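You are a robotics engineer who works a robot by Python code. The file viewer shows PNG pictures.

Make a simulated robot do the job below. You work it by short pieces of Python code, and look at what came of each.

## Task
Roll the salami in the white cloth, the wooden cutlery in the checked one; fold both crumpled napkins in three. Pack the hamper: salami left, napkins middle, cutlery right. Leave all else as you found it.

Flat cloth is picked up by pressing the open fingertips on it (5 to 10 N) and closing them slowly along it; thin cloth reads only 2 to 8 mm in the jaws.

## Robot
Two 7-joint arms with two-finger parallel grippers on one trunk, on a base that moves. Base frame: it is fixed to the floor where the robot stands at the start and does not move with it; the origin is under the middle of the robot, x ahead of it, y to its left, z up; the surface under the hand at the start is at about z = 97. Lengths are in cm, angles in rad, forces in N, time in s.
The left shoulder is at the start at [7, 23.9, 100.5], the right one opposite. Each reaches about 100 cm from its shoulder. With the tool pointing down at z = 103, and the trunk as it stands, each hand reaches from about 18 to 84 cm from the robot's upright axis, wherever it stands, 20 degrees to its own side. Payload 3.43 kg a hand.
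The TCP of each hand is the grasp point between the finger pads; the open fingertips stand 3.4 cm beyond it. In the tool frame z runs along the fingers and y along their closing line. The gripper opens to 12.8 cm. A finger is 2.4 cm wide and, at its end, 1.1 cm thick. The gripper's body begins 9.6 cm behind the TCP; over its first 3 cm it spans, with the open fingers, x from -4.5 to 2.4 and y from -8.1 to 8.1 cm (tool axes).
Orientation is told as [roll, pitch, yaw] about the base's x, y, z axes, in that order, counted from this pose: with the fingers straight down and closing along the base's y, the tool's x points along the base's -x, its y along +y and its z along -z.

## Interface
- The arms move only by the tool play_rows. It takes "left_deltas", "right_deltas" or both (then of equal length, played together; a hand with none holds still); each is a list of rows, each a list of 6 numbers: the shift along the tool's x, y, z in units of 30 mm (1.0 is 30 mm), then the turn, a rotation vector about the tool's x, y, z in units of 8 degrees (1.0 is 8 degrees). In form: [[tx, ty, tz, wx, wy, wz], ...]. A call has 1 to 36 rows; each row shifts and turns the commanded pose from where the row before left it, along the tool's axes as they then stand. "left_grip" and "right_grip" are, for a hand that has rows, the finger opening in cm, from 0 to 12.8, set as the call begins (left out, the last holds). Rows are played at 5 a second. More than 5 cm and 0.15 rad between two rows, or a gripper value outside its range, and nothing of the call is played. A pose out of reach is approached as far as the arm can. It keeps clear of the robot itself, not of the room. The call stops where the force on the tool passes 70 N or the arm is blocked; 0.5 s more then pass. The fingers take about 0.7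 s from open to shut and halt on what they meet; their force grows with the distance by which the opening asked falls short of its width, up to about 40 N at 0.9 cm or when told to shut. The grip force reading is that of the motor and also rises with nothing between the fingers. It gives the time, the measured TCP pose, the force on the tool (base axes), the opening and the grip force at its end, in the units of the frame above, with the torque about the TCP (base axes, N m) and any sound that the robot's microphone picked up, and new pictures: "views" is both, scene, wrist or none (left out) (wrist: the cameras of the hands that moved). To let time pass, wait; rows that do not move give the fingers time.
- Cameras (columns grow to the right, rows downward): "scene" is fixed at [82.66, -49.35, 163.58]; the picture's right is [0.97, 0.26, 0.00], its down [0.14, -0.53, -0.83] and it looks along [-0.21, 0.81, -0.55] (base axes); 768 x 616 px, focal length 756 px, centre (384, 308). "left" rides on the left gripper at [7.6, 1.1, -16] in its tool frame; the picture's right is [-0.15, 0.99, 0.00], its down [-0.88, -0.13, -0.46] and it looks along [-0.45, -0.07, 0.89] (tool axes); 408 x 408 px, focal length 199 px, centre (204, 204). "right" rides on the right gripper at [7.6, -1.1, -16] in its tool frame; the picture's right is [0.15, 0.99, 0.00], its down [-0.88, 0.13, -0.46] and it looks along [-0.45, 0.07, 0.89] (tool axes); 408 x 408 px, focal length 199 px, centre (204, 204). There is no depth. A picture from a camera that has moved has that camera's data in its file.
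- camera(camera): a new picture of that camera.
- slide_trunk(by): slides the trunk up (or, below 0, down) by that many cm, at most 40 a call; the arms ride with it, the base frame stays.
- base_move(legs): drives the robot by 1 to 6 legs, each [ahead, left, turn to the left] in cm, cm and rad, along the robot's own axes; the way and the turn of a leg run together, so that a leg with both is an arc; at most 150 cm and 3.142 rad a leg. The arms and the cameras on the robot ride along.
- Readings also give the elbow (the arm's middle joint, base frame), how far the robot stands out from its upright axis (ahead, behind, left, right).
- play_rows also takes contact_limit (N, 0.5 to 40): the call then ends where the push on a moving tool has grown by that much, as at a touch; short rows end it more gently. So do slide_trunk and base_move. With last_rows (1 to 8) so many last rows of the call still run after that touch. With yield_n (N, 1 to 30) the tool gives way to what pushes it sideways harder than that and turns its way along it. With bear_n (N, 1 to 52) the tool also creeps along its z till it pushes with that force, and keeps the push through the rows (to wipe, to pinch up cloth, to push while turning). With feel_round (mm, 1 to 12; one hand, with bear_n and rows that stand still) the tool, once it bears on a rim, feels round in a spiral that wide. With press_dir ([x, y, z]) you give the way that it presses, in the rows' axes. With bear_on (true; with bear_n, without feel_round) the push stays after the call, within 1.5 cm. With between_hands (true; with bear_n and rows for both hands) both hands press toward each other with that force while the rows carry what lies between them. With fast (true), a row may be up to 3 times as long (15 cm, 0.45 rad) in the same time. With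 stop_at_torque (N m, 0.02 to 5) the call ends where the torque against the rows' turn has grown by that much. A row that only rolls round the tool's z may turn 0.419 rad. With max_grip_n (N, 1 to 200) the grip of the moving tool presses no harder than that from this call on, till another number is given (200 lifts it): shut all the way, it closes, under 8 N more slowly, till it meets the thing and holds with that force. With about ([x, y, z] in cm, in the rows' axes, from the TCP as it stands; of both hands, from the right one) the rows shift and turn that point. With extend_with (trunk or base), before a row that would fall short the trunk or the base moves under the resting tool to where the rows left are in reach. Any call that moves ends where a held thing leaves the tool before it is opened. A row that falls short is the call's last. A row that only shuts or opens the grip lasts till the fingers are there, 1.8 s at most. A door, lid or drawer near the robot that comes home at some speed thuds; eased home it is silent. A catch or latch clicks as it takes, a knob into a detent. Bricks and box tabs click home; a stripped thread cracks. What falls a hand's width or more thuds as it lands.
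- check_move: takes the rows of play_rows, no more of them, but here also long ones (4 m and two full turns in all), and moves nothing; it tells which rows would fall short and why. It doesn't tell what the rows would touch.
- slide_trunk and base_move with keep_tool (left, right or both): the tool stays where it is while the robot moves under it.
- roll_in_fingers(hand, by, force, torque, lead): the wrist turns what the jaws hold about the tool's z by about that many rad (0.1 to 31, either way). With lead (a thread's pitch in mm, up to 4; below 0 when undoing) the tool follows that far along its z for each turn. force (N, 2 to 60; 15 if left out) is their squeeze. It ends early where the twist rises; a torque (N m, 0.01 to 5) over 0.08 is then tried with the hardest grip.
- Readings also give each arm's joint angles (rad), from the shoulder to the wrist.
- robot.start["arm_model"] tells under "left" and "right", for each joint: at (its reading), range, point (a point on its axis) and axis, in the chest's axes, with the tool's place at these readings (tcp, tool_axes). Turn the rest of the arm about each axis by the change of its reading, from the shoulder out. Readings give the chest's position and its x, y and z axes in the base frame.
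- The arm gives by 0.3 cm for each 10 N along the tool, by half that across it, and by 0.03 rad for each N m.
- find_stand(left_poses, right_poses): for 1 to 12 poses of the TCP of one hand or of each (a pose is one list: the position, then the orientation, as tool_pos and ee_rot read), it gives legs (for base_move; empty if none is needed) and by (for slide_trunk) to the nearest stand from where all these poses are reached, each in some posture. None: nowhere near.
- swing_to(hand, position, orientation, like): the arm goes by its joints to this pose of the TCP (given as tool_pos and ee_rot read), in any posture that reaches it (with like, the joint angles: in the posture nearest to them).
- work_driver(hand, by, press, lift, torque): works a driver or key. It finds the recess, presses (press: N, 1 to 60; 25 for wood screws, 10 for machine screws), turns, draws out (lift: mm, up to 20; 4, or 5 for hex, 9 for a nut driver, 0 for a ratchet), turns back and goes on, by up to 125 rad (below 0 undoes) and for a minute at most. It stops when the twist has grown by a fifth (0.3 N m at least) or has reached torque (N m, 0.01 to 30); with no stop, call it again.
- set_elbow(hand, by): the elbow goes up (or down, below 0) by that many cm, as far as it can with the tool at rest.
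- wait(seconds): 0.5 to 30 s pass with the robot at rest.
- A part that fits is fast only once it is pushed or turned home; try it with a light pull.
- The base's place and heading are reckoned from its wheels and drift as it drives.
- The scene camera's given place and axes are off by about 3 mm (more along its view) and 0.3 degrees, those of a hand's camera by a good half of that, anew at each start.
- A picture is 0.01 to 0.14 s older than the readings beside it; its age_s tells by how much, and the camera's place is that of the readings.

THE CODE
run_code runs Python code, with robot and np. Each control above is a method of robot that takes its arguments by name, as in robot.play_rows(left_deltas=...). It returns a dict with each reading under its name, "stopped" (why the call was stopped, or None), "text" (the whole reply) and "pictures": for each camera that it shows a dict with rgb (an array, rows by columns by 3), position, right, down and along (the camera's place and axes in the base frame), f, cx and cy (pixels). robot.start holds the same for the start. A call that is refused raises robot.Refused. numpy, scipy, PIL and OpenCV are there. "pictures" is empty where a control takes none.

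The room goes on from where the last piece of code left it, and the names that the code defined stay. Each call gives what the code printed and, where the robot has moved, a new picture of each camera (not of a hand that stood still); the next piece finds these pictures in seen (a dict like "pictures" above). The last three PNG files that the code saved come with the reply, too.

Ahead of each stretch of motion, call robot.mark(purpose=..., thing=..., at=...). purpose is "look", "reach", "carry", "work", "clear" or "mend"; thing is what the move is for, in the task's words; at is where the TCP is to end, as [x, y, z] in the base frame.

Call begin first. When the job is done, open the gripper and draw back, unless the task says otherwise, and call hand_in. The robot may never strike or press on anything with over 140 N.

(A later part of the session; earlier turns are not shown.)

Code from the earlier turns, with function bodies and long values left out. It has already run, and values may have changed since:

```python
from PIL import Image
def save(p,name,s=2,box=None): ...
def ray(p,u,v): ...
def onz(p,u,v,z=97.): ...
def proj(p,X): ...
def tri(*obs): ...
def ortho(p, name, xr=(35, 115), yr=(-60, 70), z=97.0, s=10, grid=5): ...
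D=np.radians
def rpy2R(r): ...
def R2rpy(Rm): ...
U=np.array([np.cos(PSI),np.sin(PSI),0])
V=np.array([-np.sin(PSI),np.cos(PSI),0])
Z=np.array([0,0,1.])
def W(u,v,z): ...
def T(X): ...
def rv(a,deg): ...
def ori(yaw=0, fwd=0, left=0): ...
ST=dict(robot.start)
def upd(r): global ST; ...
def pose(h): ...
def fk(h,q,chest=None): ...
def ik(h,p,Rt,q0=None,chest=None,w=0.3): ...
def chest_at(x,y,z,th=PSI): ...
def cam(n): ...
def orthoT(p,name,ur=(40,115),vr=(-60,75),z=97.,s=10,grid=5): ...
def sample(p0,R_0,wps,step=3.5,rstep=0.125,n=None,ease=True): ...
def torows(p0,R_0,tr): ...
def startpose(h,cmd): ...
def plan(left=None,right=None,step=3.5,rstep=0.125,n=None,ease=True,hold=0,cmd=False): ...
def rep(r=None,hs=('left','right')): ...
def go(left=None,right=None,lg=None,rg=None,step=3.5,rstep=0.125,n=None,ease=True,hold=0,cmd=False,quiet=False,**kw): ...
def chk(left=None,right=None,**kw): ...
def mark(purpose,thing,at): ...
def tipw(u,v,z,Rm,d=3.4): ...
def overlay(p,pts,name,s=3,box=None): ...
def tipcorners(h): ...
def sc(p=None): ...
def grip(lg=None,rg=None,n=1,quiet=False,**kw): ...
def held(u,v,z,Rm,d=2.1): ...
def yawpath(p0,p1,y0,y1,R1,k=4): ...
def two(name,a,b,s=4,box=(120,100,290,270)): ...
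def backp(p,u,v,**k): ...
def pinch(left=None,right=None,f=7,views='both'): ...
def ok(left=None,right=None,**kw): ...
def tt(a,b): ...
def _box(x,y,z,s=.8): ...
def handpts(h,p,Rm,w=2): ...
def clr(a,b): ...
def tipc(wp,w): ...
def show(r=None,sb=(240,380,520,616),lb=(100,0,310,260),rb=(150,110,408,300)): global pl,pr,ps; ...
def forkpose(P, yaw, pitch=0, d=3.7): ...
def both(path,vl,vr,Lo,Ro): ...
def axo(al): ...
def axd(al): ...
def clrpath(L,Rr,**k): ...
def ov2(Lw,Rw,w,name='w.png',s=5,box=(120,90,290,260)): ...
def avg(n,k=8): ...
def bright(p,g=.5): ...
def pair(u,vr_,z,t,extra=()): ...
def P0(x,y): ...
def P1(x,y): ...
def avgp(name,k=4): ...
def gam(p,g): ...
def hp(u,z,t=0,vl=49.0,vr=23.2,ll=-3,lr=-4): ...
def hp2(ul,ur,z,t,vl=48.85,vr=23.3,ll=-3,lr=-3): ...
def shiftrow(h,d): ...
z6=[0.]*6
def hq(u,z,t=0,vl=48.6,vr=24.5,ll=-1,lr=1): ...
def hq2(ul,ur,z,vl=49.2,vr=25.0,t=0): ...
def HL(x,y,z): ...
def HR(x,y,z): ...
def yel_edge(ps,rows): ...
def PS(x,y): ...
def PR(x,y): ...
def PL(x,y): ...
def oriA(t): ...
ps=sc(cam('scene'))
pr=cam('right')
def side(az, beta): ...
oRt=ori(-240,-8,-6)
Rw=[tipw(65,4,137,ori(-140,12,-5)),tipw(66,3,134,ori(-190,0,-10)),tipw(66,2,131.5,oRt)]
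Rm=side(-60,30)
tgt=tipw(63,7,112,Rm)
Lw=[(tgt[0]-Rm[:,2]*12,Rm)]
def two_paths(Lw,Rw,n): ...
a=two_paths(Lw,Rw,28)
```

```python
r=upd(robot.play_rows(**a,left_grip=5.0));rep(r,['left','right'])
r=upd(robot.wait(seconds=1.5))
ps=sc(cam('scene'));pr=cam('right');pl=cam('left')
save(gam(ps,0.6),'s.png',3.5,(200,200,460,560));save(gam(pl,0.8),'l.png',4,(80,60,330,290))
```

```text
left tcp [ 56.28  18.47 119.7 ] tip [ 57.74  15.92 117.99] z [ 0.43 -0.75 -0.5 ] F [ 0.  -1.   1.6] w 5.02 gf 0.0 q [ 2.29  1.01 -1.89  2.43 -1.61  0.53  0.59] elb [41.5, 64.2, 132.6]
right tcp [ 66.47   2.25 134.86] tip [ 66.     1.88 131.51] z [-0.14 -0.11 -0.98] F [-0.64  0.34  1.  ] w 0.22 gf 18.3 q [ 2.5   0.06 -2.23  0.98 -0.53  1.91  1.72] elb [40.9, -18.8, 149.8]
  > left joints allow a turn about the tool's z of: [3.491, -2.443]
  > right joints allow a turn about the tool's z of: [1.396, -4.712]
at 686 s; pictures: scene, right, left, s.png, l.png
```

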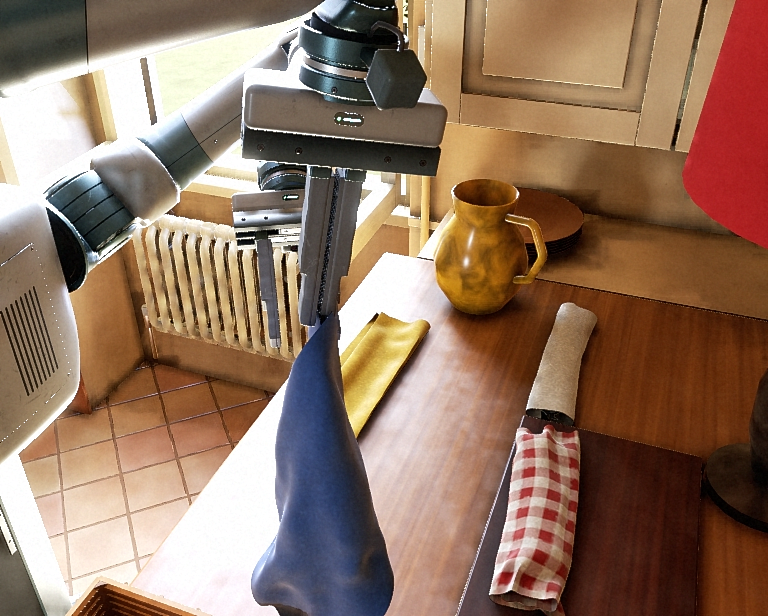

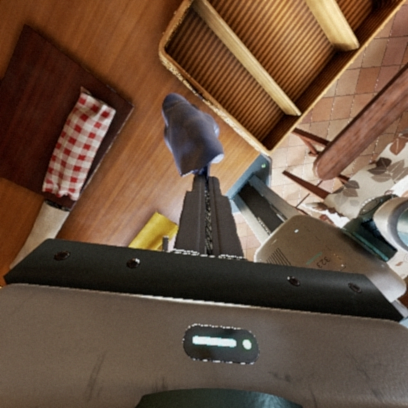

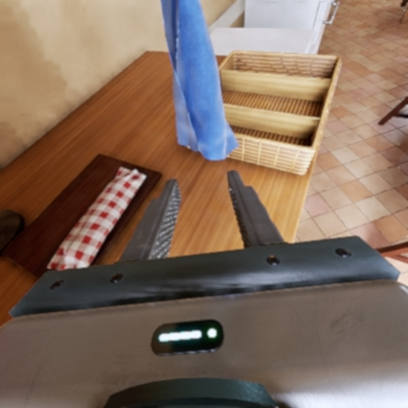

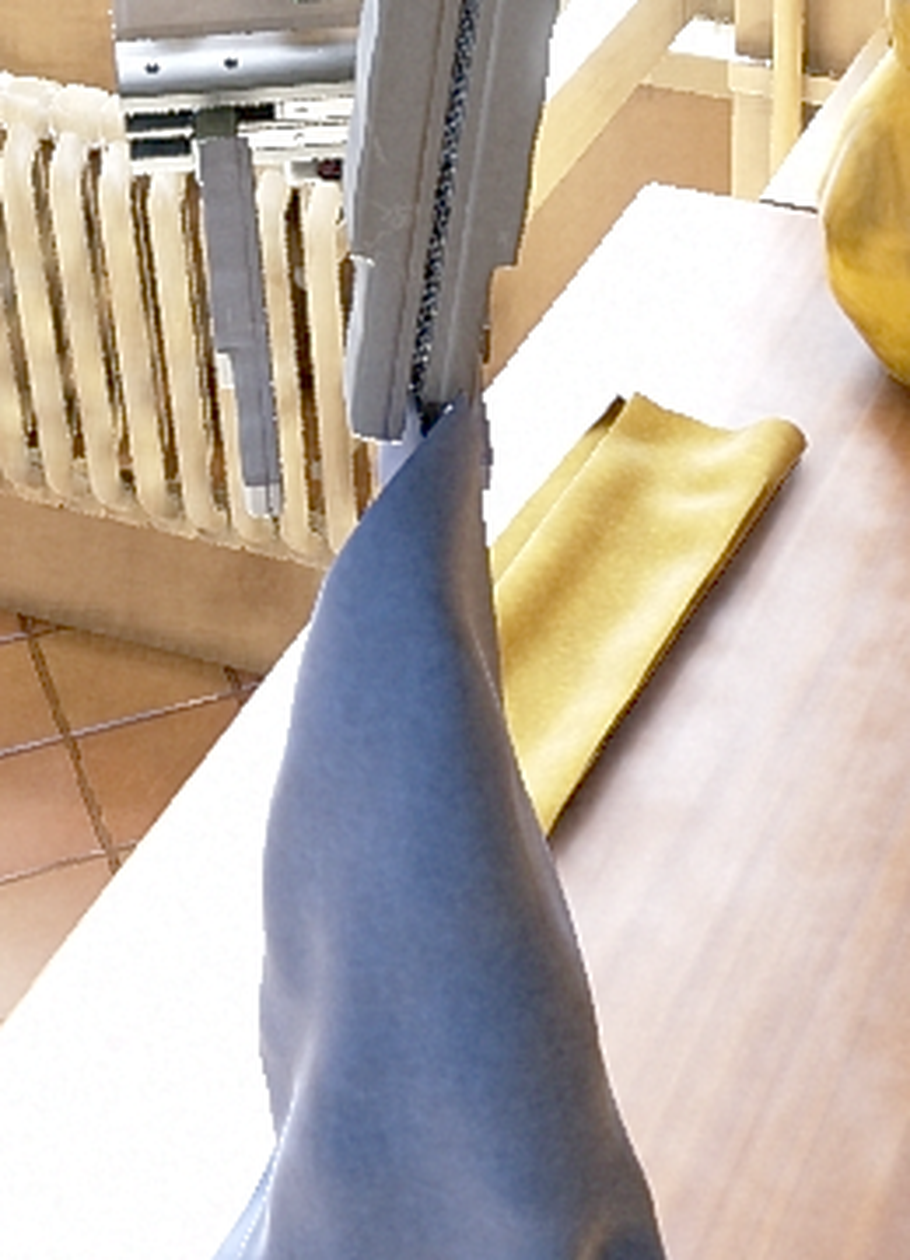

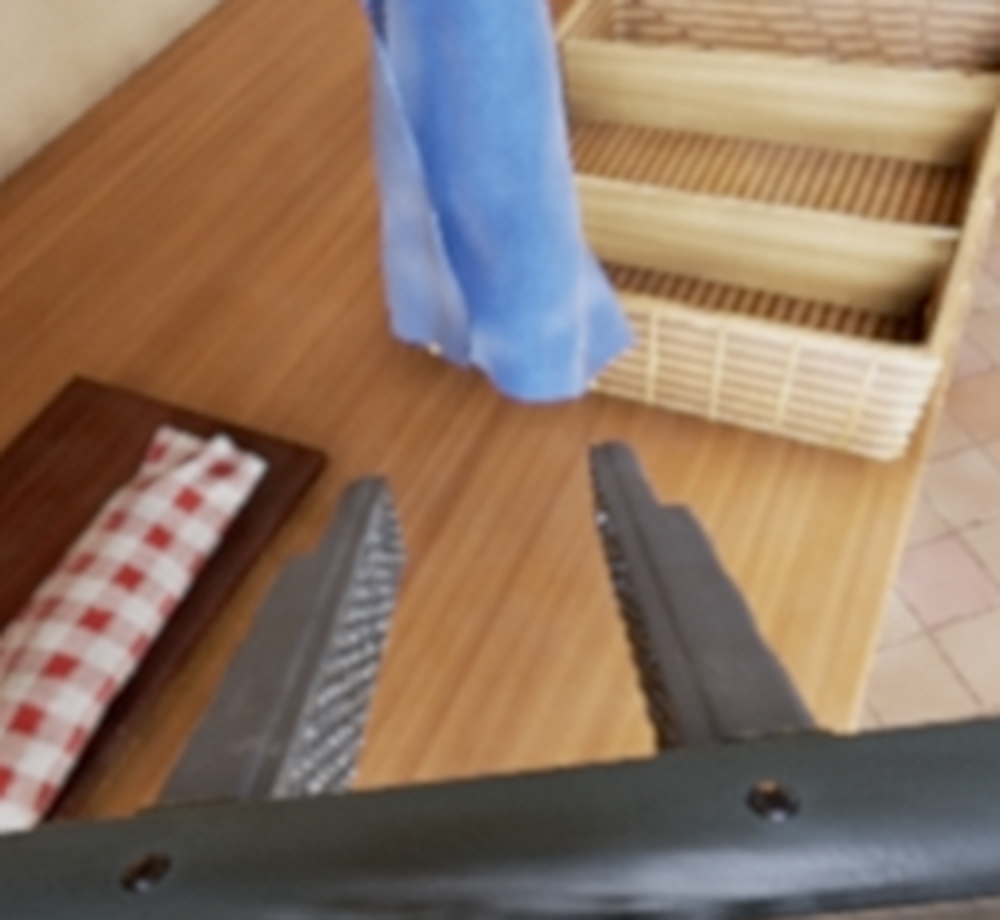

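```python
ps=sc(cam('scene'));pr=cam('right');pl=cam('left')
def ctr(p,box,s,lo=None,hi=None,ch=None):
    a=np.array(Image.fromarray(p['rgb']).crop(box).resize(((box[2]-box[0])*s,(box[3]-box[1])*s),Image.BICUBIC)).astype(float)
    g=a.mean(2) if ch is None else a[...,ch]
    lo=np.percentile(g,2) if lo is None else lo;hi=np.percentile(g,98) if hi is None else hi
    return np.clip((g-lo)/(hi-lo)*255,0,255).astype(np.uint8)
box=(150,0,250,170)
A=np.array(Image.fromarray(pl['rgb']).crop(box).resize((700,1190),Image.BICUBIC));G=ctr(pl,box,7,50,200,1)
Image.fromarray(np.hstack([A,np.dstack([G]*3)])).save('l.png')
save(gam(pr,0.7),'r.png',8,(140,80,250,200))
save(gam(ps,0.6),'s.png',3.5,(220,290,420,616))
```

```text
at 686 s; pictures: l.png, r.png, s.png
```

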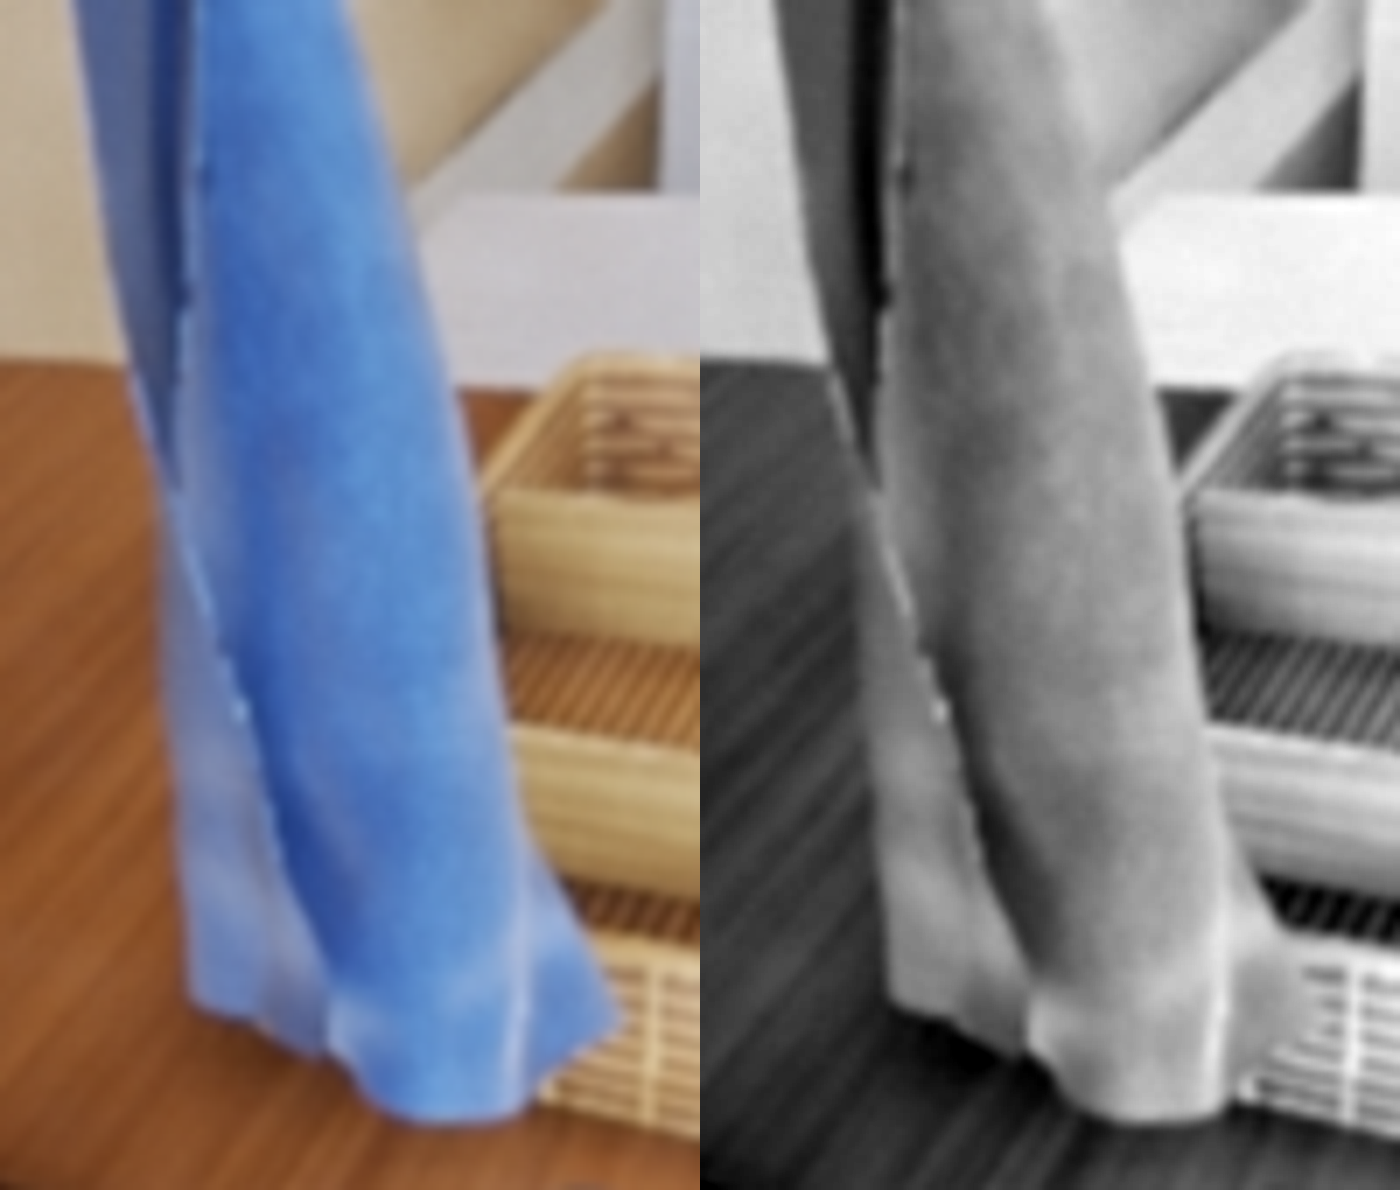

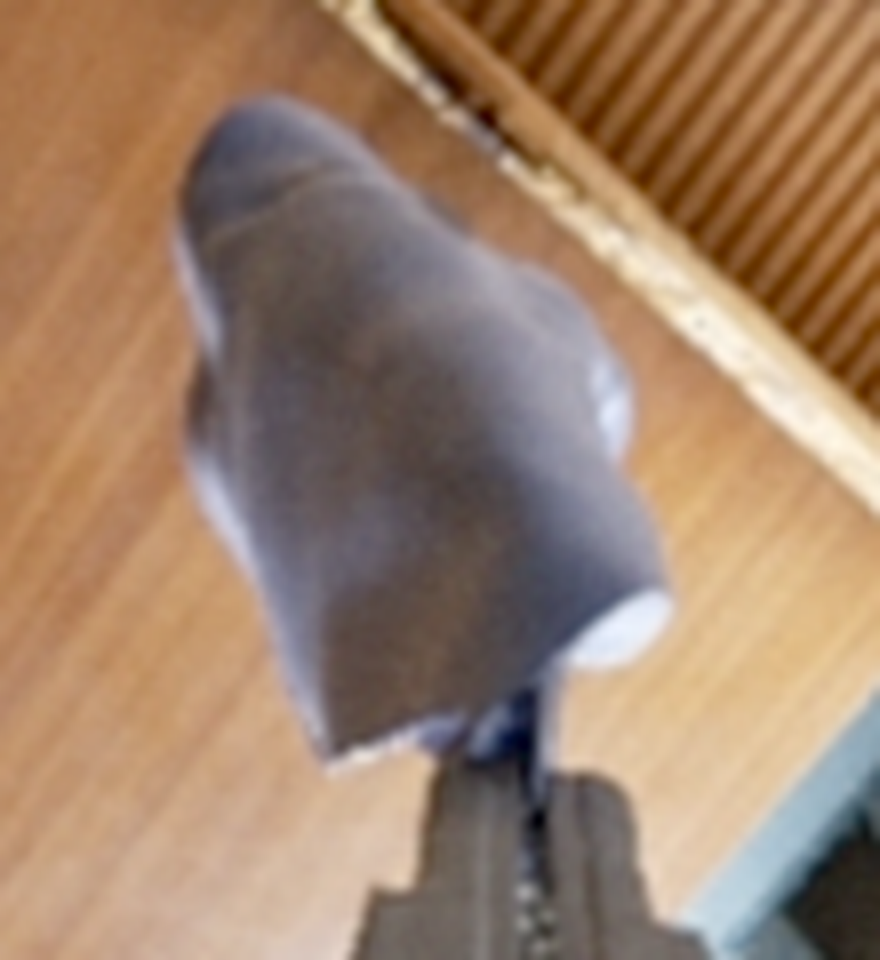

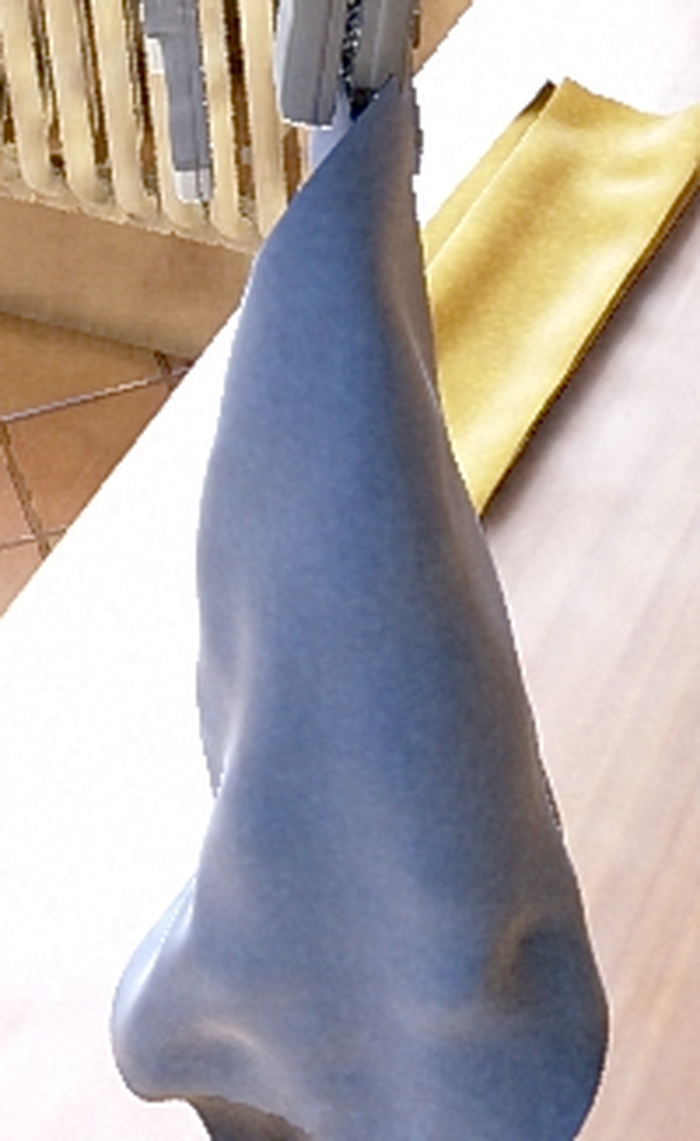

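```python
oT=ori(-240,-6,-2)
Rw=[tipw(68.5,9,132,ori(-240,0,4)),tipw(70.5,17,130,ori(-240,6,14)),tipw(68,12,122,ori(-240,3,10)),tipw(63,0,111,ori(-235,0,4)),tipw(58.5,-11,106,ori(-225,0,0))]
Lw=[tipw(58,28,118,side(-70,50)),tipw(59,40,117,ori(90,2,-14)),tipw(60,38,115,ori(90,2,-12)),tipw(62,30,113,ori(90,0,-6)),tipw(63,21,110,ori(90,0,-2))]
print([round(clr(a,b),1) for a,b in zip(Lw,Rw)])
mark('mend','blue napkin',Rw[-1][0])
if ok(Lw,Rw):
    r=go(left=Lw,right=Rw,lg=3.2,step=3.0)
pl=avgp('left');pr=avgp('right');ps=sc(avgp('scene'))
save(gam(pl,0.7),'l.png',4,(70,0,330,220));save(gam(ps,0.55),'s.png',4,(200,420,480,616))
```

```text
[np.float64(20.9), np.float64(17.7), np.float64(16.5), np.float64(14.9), np.float64(13.6)]
rows 20 t 691.3
left tcp [ 63.04  21.23 113.39] tip [ 63.02  21.12 109.99] z [-0.   -0.03 -1.  ] F [ 0.26 -0.58  0.6 ] w 3.08 gf 0.0 q [ 2.21  0.52 -1.9   1.81 -1.02  1.44 -0.4 ] elb [51.8, 47.0, 139.0]
right tcp [ 58.59 -10.91 109.36] tip [ 58.59 -10.9  105.96] z [ 0.  0. -1.] F [-0.56  0.55  1.1 ] w 0.2 gf 19.0 q [ 2.38  0.67 -2.18  2.05 -1.03  1.28  1.9 ] elb [36.8, -42.8, 141.1]
  > left joints allow a turn about the tool's z of: [2.793, -3.84]
  > right joints allow a turn about the tool's z of: [1.222, -5.061]
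at 691 s; pictures: scene, right, left, l.png, s.png
```

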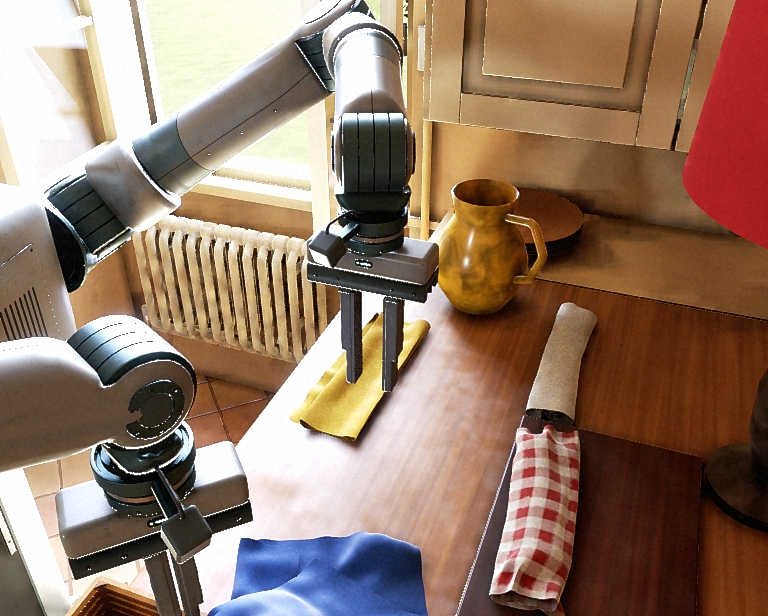

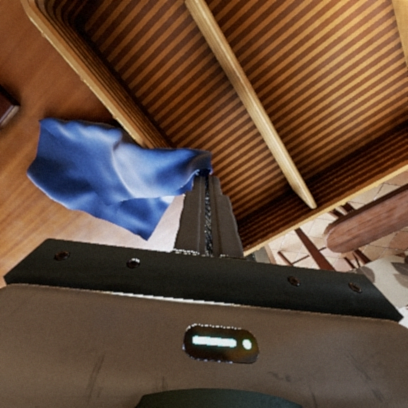

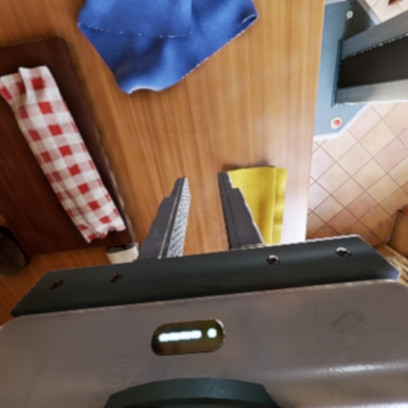

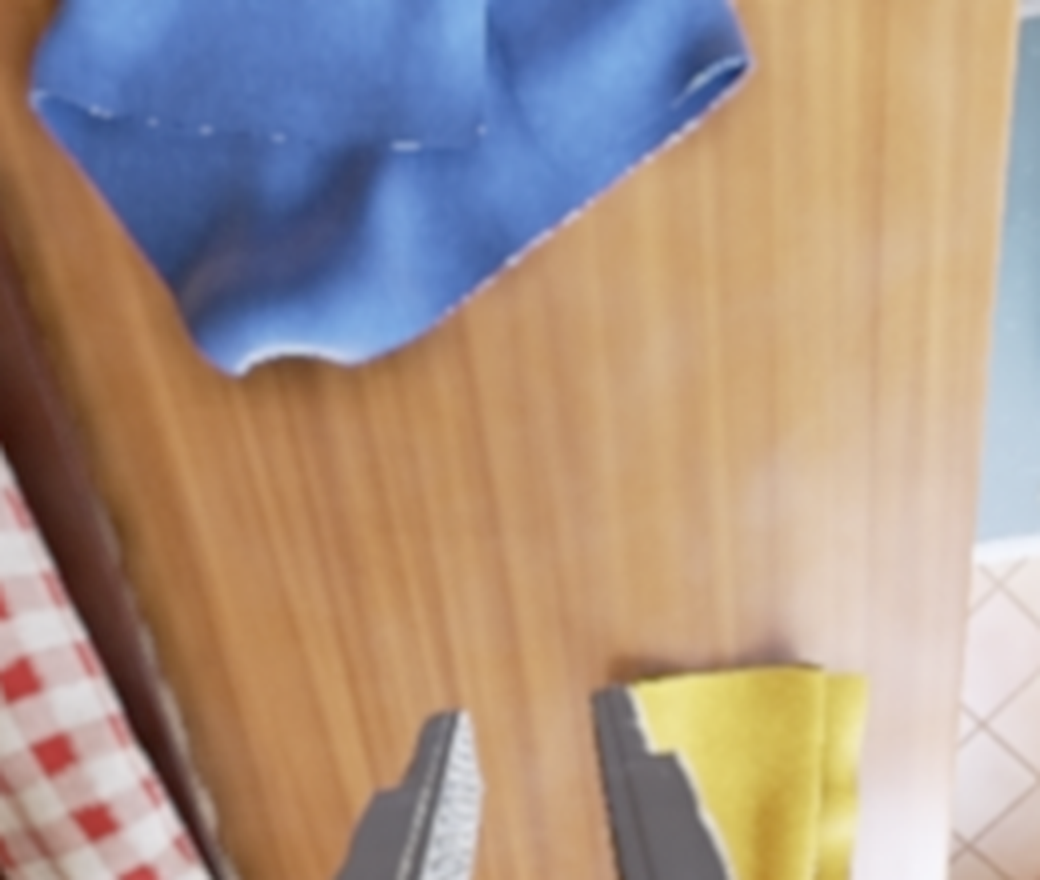

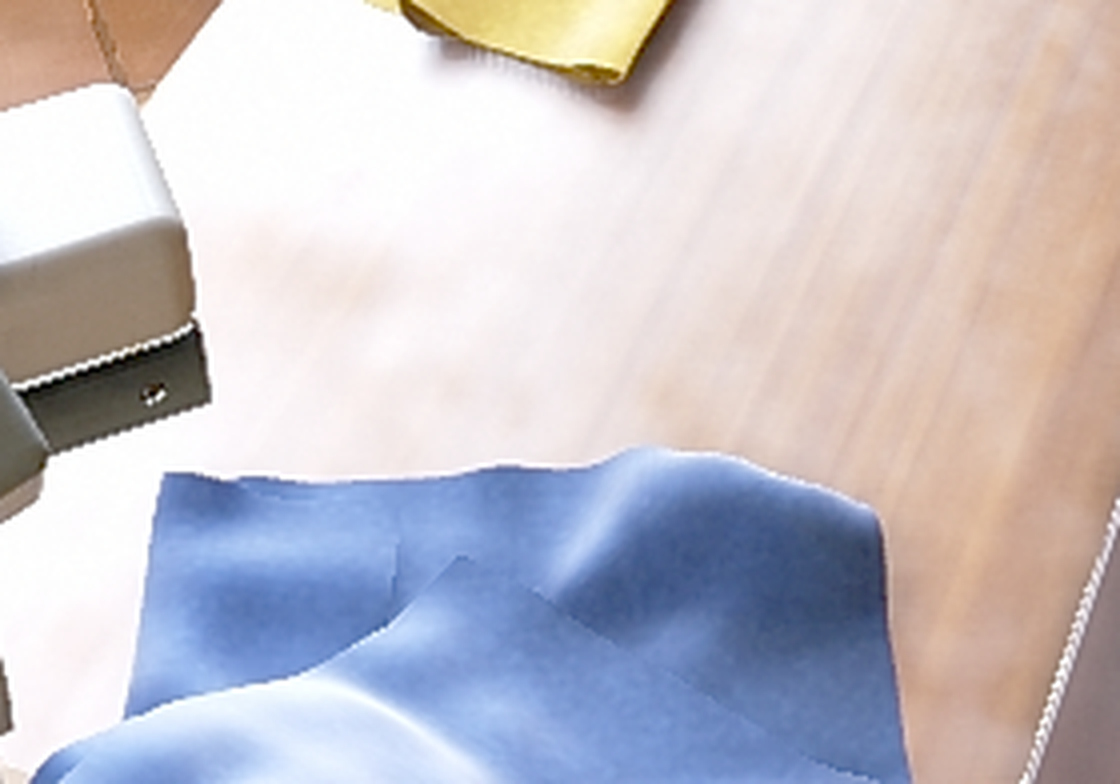

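```python
print('B',tt((ps,315.5,559),(pl,190.5,36.8)))
orthoT(gam(ps,0.5),'o.png',(52,78),(-8,18),97.5,36,2)
orthoT(gam(pl,0.7),'ol.png',(52,78),(-8,18),97.5,36,2)
orthoT(gam(pr,0.7),'or.png',(52,78),(-8,18),97.5,36,2)
```

```text
B (array([62.54,  5.61, 97.36]), 0.14)
at 691 s; pictures: o.png, ol.png, or.png
```

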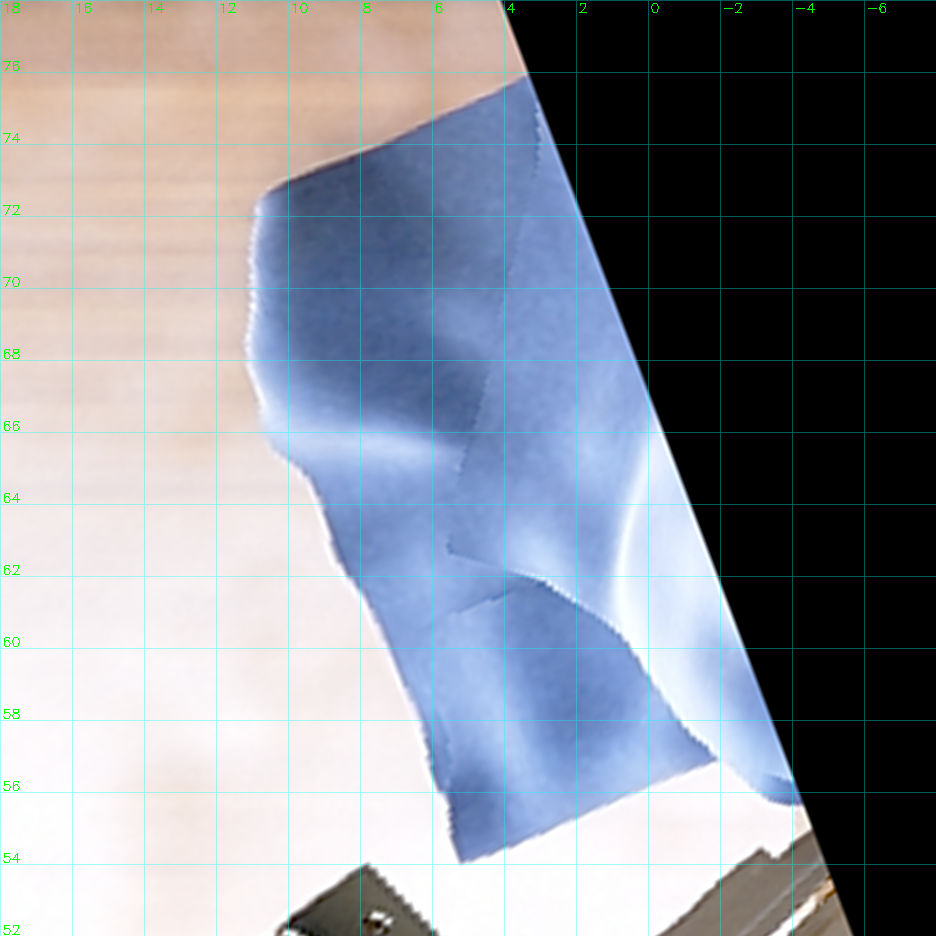

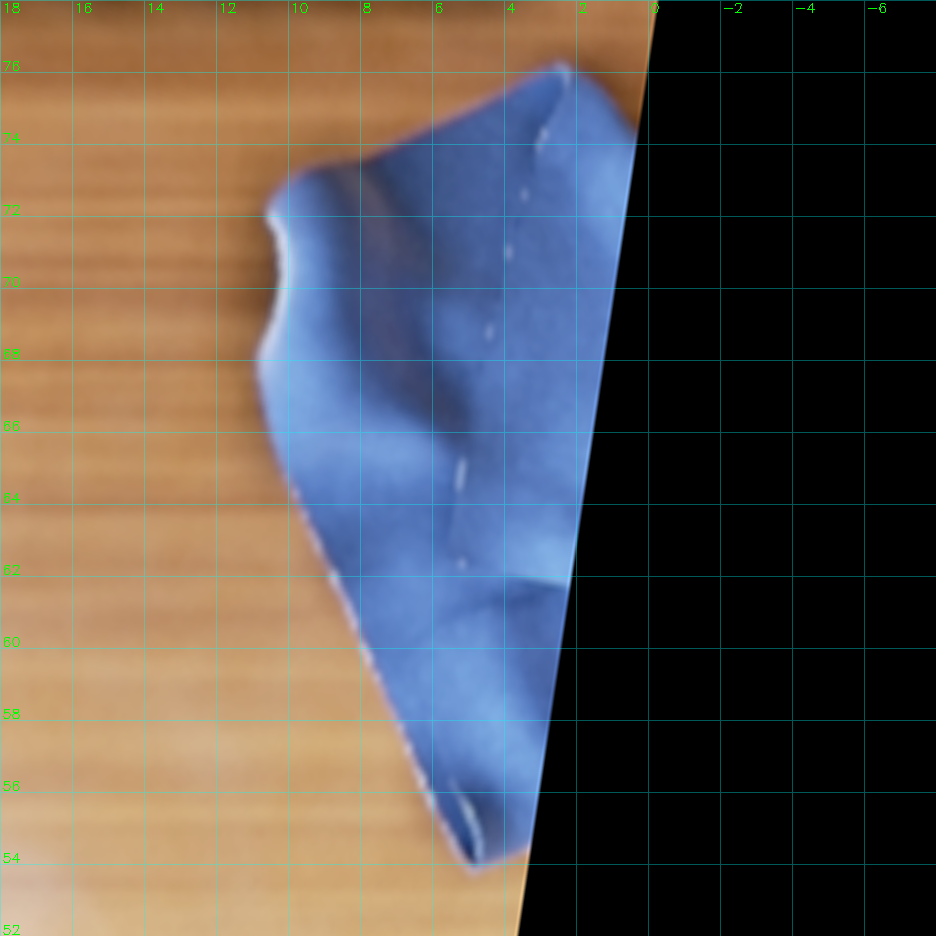

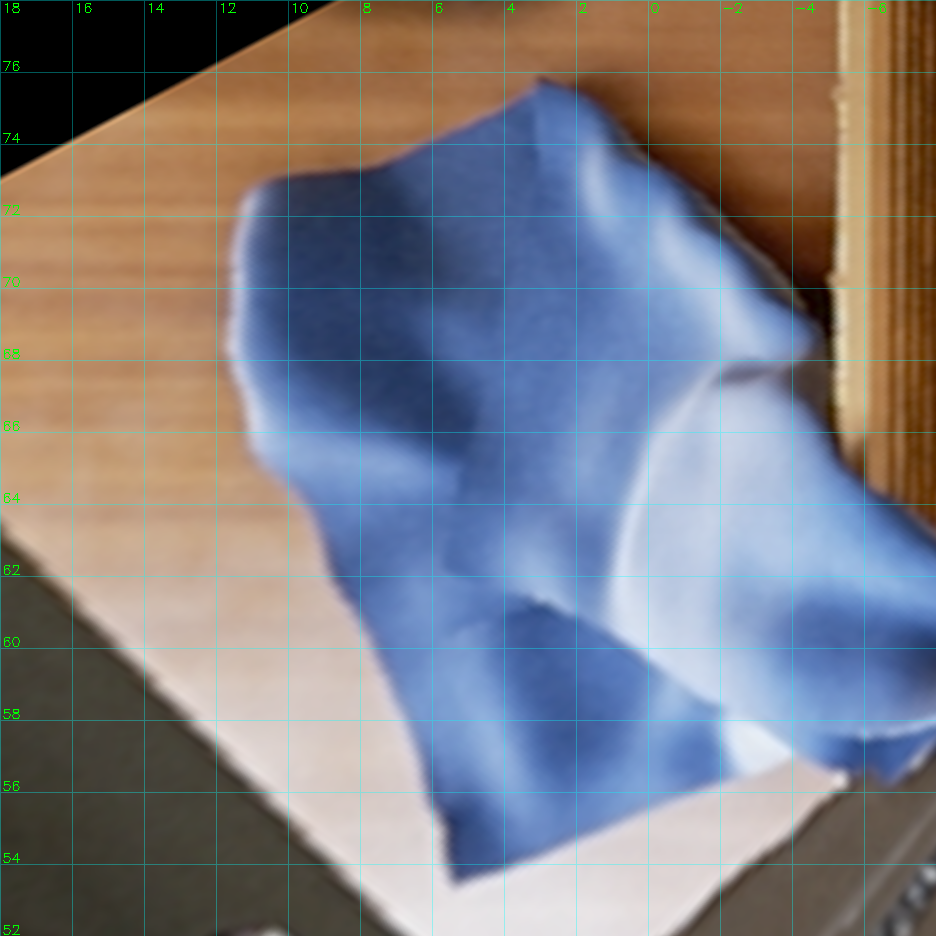

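```python
e1=np.array([0.975,-0.22]);e2=np.array([-0.22,-0.975]);Bc=np.array([62.5,5.6])
pB=Bc+2.35*e1+1.2*e2;oB=ori(77.3,0,0);wB=tipw(*pB,97.3,oB)
for yaw in (-225,-250,-180):
    for l in (10,20,30):
        print(yaw,l,round(clr(wB,tipw(58.3,-12,106,ori(yaw,0,l))),1),round(clr(tipw(*pB,102,oB),tipw(58.3,-12,106,ori(yaw,0,l))),1))
```

```text
-225 10 0.4 0.2
-225 20 2.1 2.0
-225 30 4.8 4.7
-250 10 1.0 1.0
-250 20 3.3 3.3
-250 30 5.9 5.9
-180 10 0.6 0.5
-180 20 2.8 2.8
-180 30 5.4 5.4
at 691 s; pictures: none, as the robot has not moved
```

```python
wR=tipw(58.3,-12,106,ori(-215,0,28))
Lw=[tipw(64,12,105,ori(84,0,-1)),tipw(*pB,100.3,oB)];Rw=[tipw(58.4,-11.6,106,ori(-219,0,22)),wR]
print([round(clr(a,b),1) for a,b in zip(Lw,Rw)],clr(wB,wR))
mark('reach','blue napkin second corner',wB[0])
if ok(Lw+[wB],Rw+[wR]):
    r=go(left=Lw,right=Rw,lg=3.2,step=2.5)
pl=avgp('left');ps=sc(avgp('scene'))
overlay(gam(pl,0.7),tipc(wB,3.2),'l.png',7,(125,90,285,230))
orthoT(gam(ps,0.5),'o.png',(52,78),(-8,18),97.4,36,2)
```

```text
[np.float64(10.2), np.float64(4.2)] 4.342944573633544
rows 10 t 693.8
left tcp [ 64.53   3.83 103.72] tip [ 64.53   3.82 100.32] z [-0. -0. -1.] F [ 0.36 -0.57 -0.3 ] w 3.08 gf 0.0 q [ 2.03  0.13 -1.9   1.62 -1.12  1.31 -0.44] elb [57.5, 30.0, 134.7]
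right tcp [ 58.23 -13.69 108.98] tip [ 58.22 -12.08 105.98] z [-0.    0.47 -0.88] F [-1.17 -0.32  1.9 ] w 0.22 gf 19.1 q [ 2.24  1.03 -2.05  2.06 -0.92  1.13  1.46] elb [30.1, -53.2, 130.7]
  > left joints allow a turn about the tool's z of: [2.618, -4.014]
  > right joints allow a turn about the tool's z of: [1.745, -4.712]
at 694 s; pictures: scene, right, left, l.png, o.png
```

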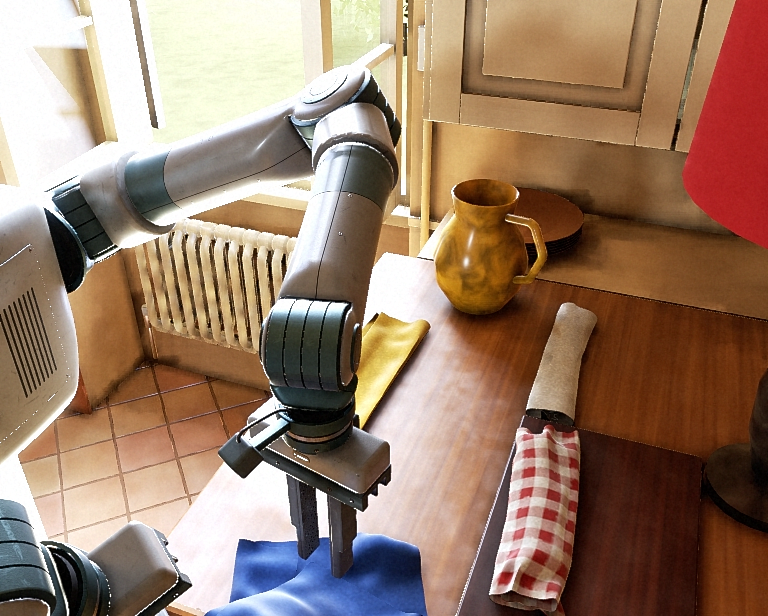

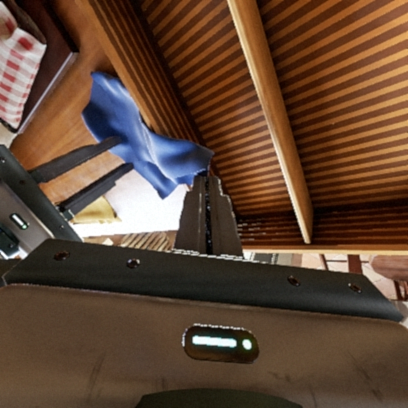

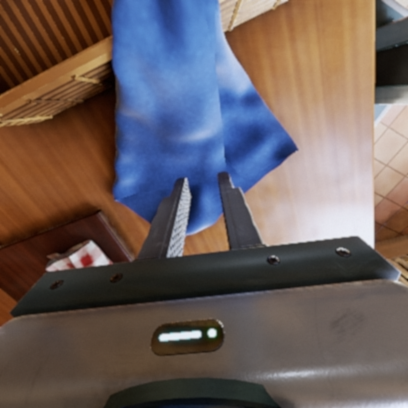

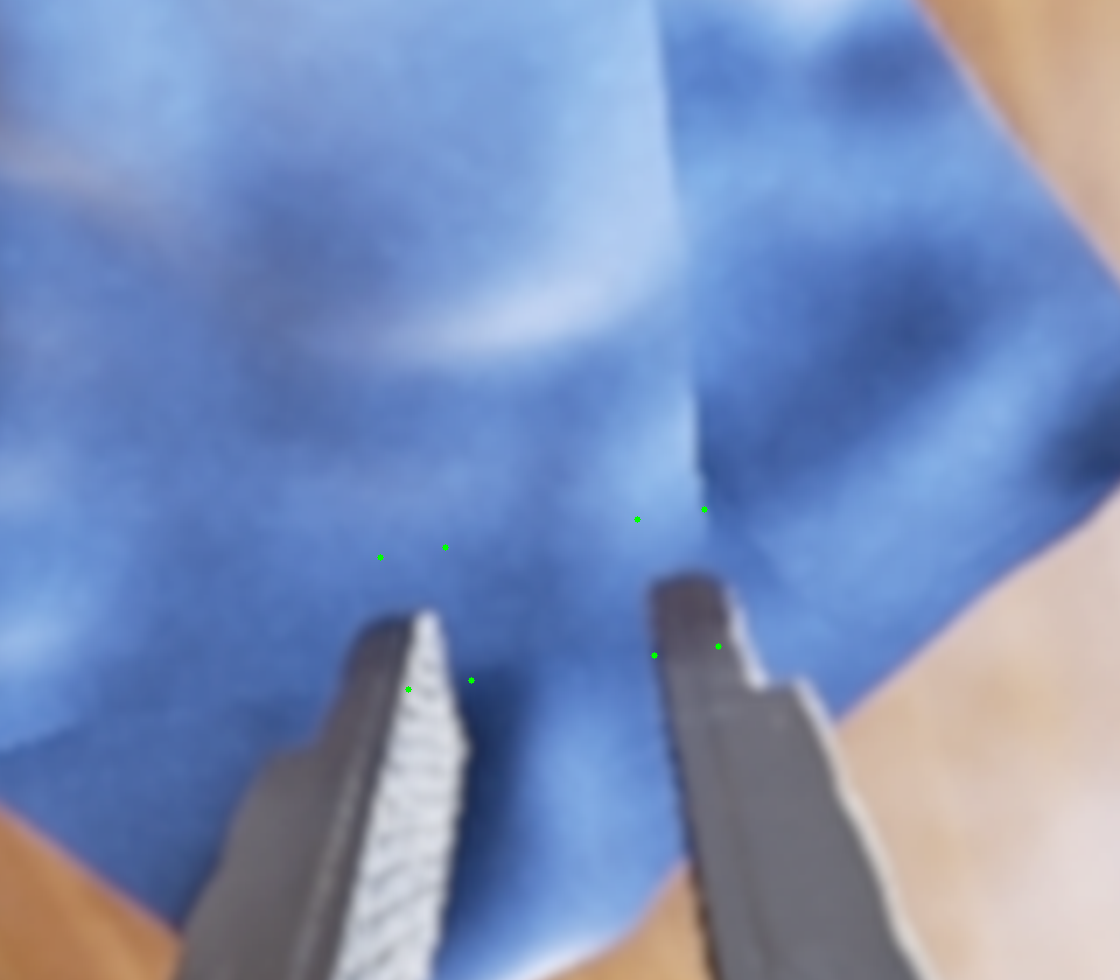

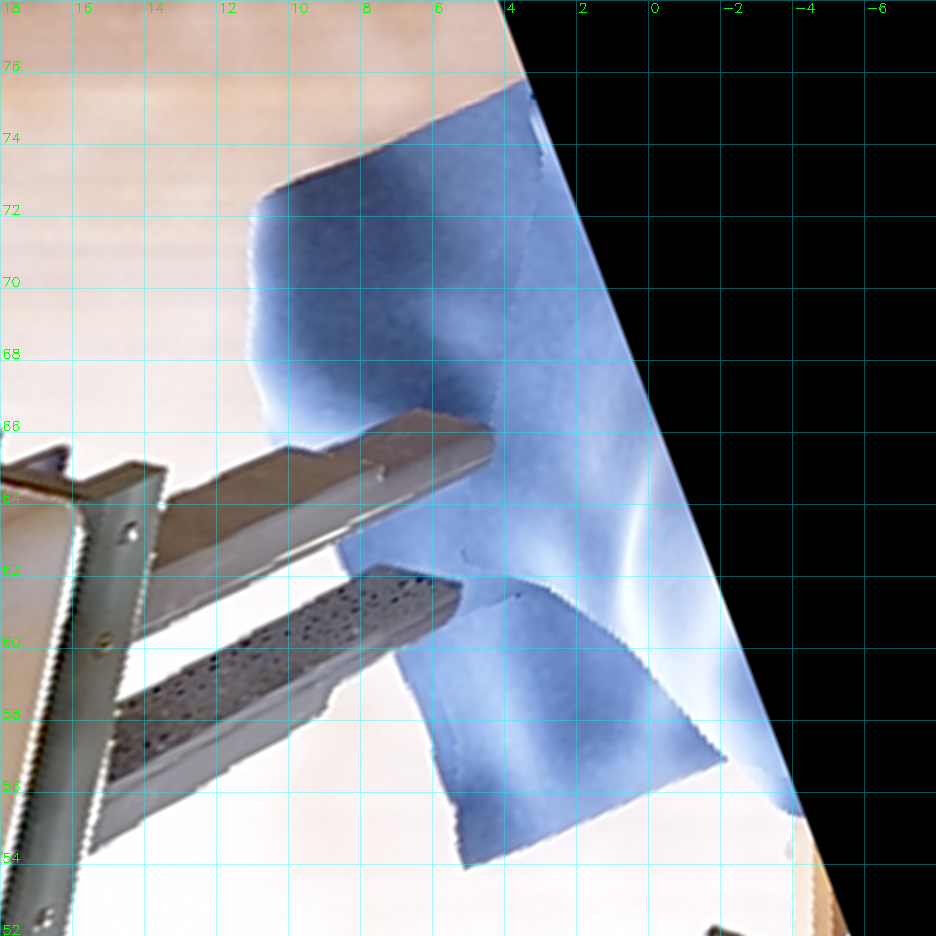

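```python
pB=Bc+2.15*e1+1.3*e2
r=go(left=[tipw(*pB,97.3,oB)],step=1.0,contact_limit=6,quiet=True)
r=upd(robot.play_rows(left_deltas=[z6]*2,bear_n=7));rep(None,['left'])
pl=cam('left');save(gam(pl,0.7),'l0.png',6,(125,100,285,230))
r=grip(lg=0,n=7,max_grip_n=7,bear_n=7)
pl=avgp('left');save(gam(pl,0.7),'l.png',5,(100,60,310,230));ps=sc(avgp('scene'));save(gam(ps,0.55),'s.png',4,(200,480,480,616))
```

```text
left tcp [ 64.32   3.83 100.57] tip [64.32  3.82 97.17] z [ 0. -0. -1.] F [0.19 0.12 7.5 ] w 3.08 gf 0.0 q [ 1.99  0.12 -1.92  1.64 -1.17  1.26 -0.41] elb [58.2, 29.9, 133.1]
left tcp [ 64.32   3.81 100.58] tip [64.33  3.79 97.18] z [ 0.   -0.01 -1.  ] F [ 0.2  -0.99  7.2 ] w 0.25 gf 19.5 q [ 1.99  0.13 -1.92  1.65 -1.17  1.26 -0.4 ] elb [58.2, 30.0, 133.1]
  > left_mean force: [-0.04, -0.94, 7.02]
  > right_mean force: [-1.13, 0.58, 2.1]
  > left joints allow a turn about the tool's z of: [2.618, -3.84]
at 700 s; pictures: scene, left, l0.png, l.png, s.png
```

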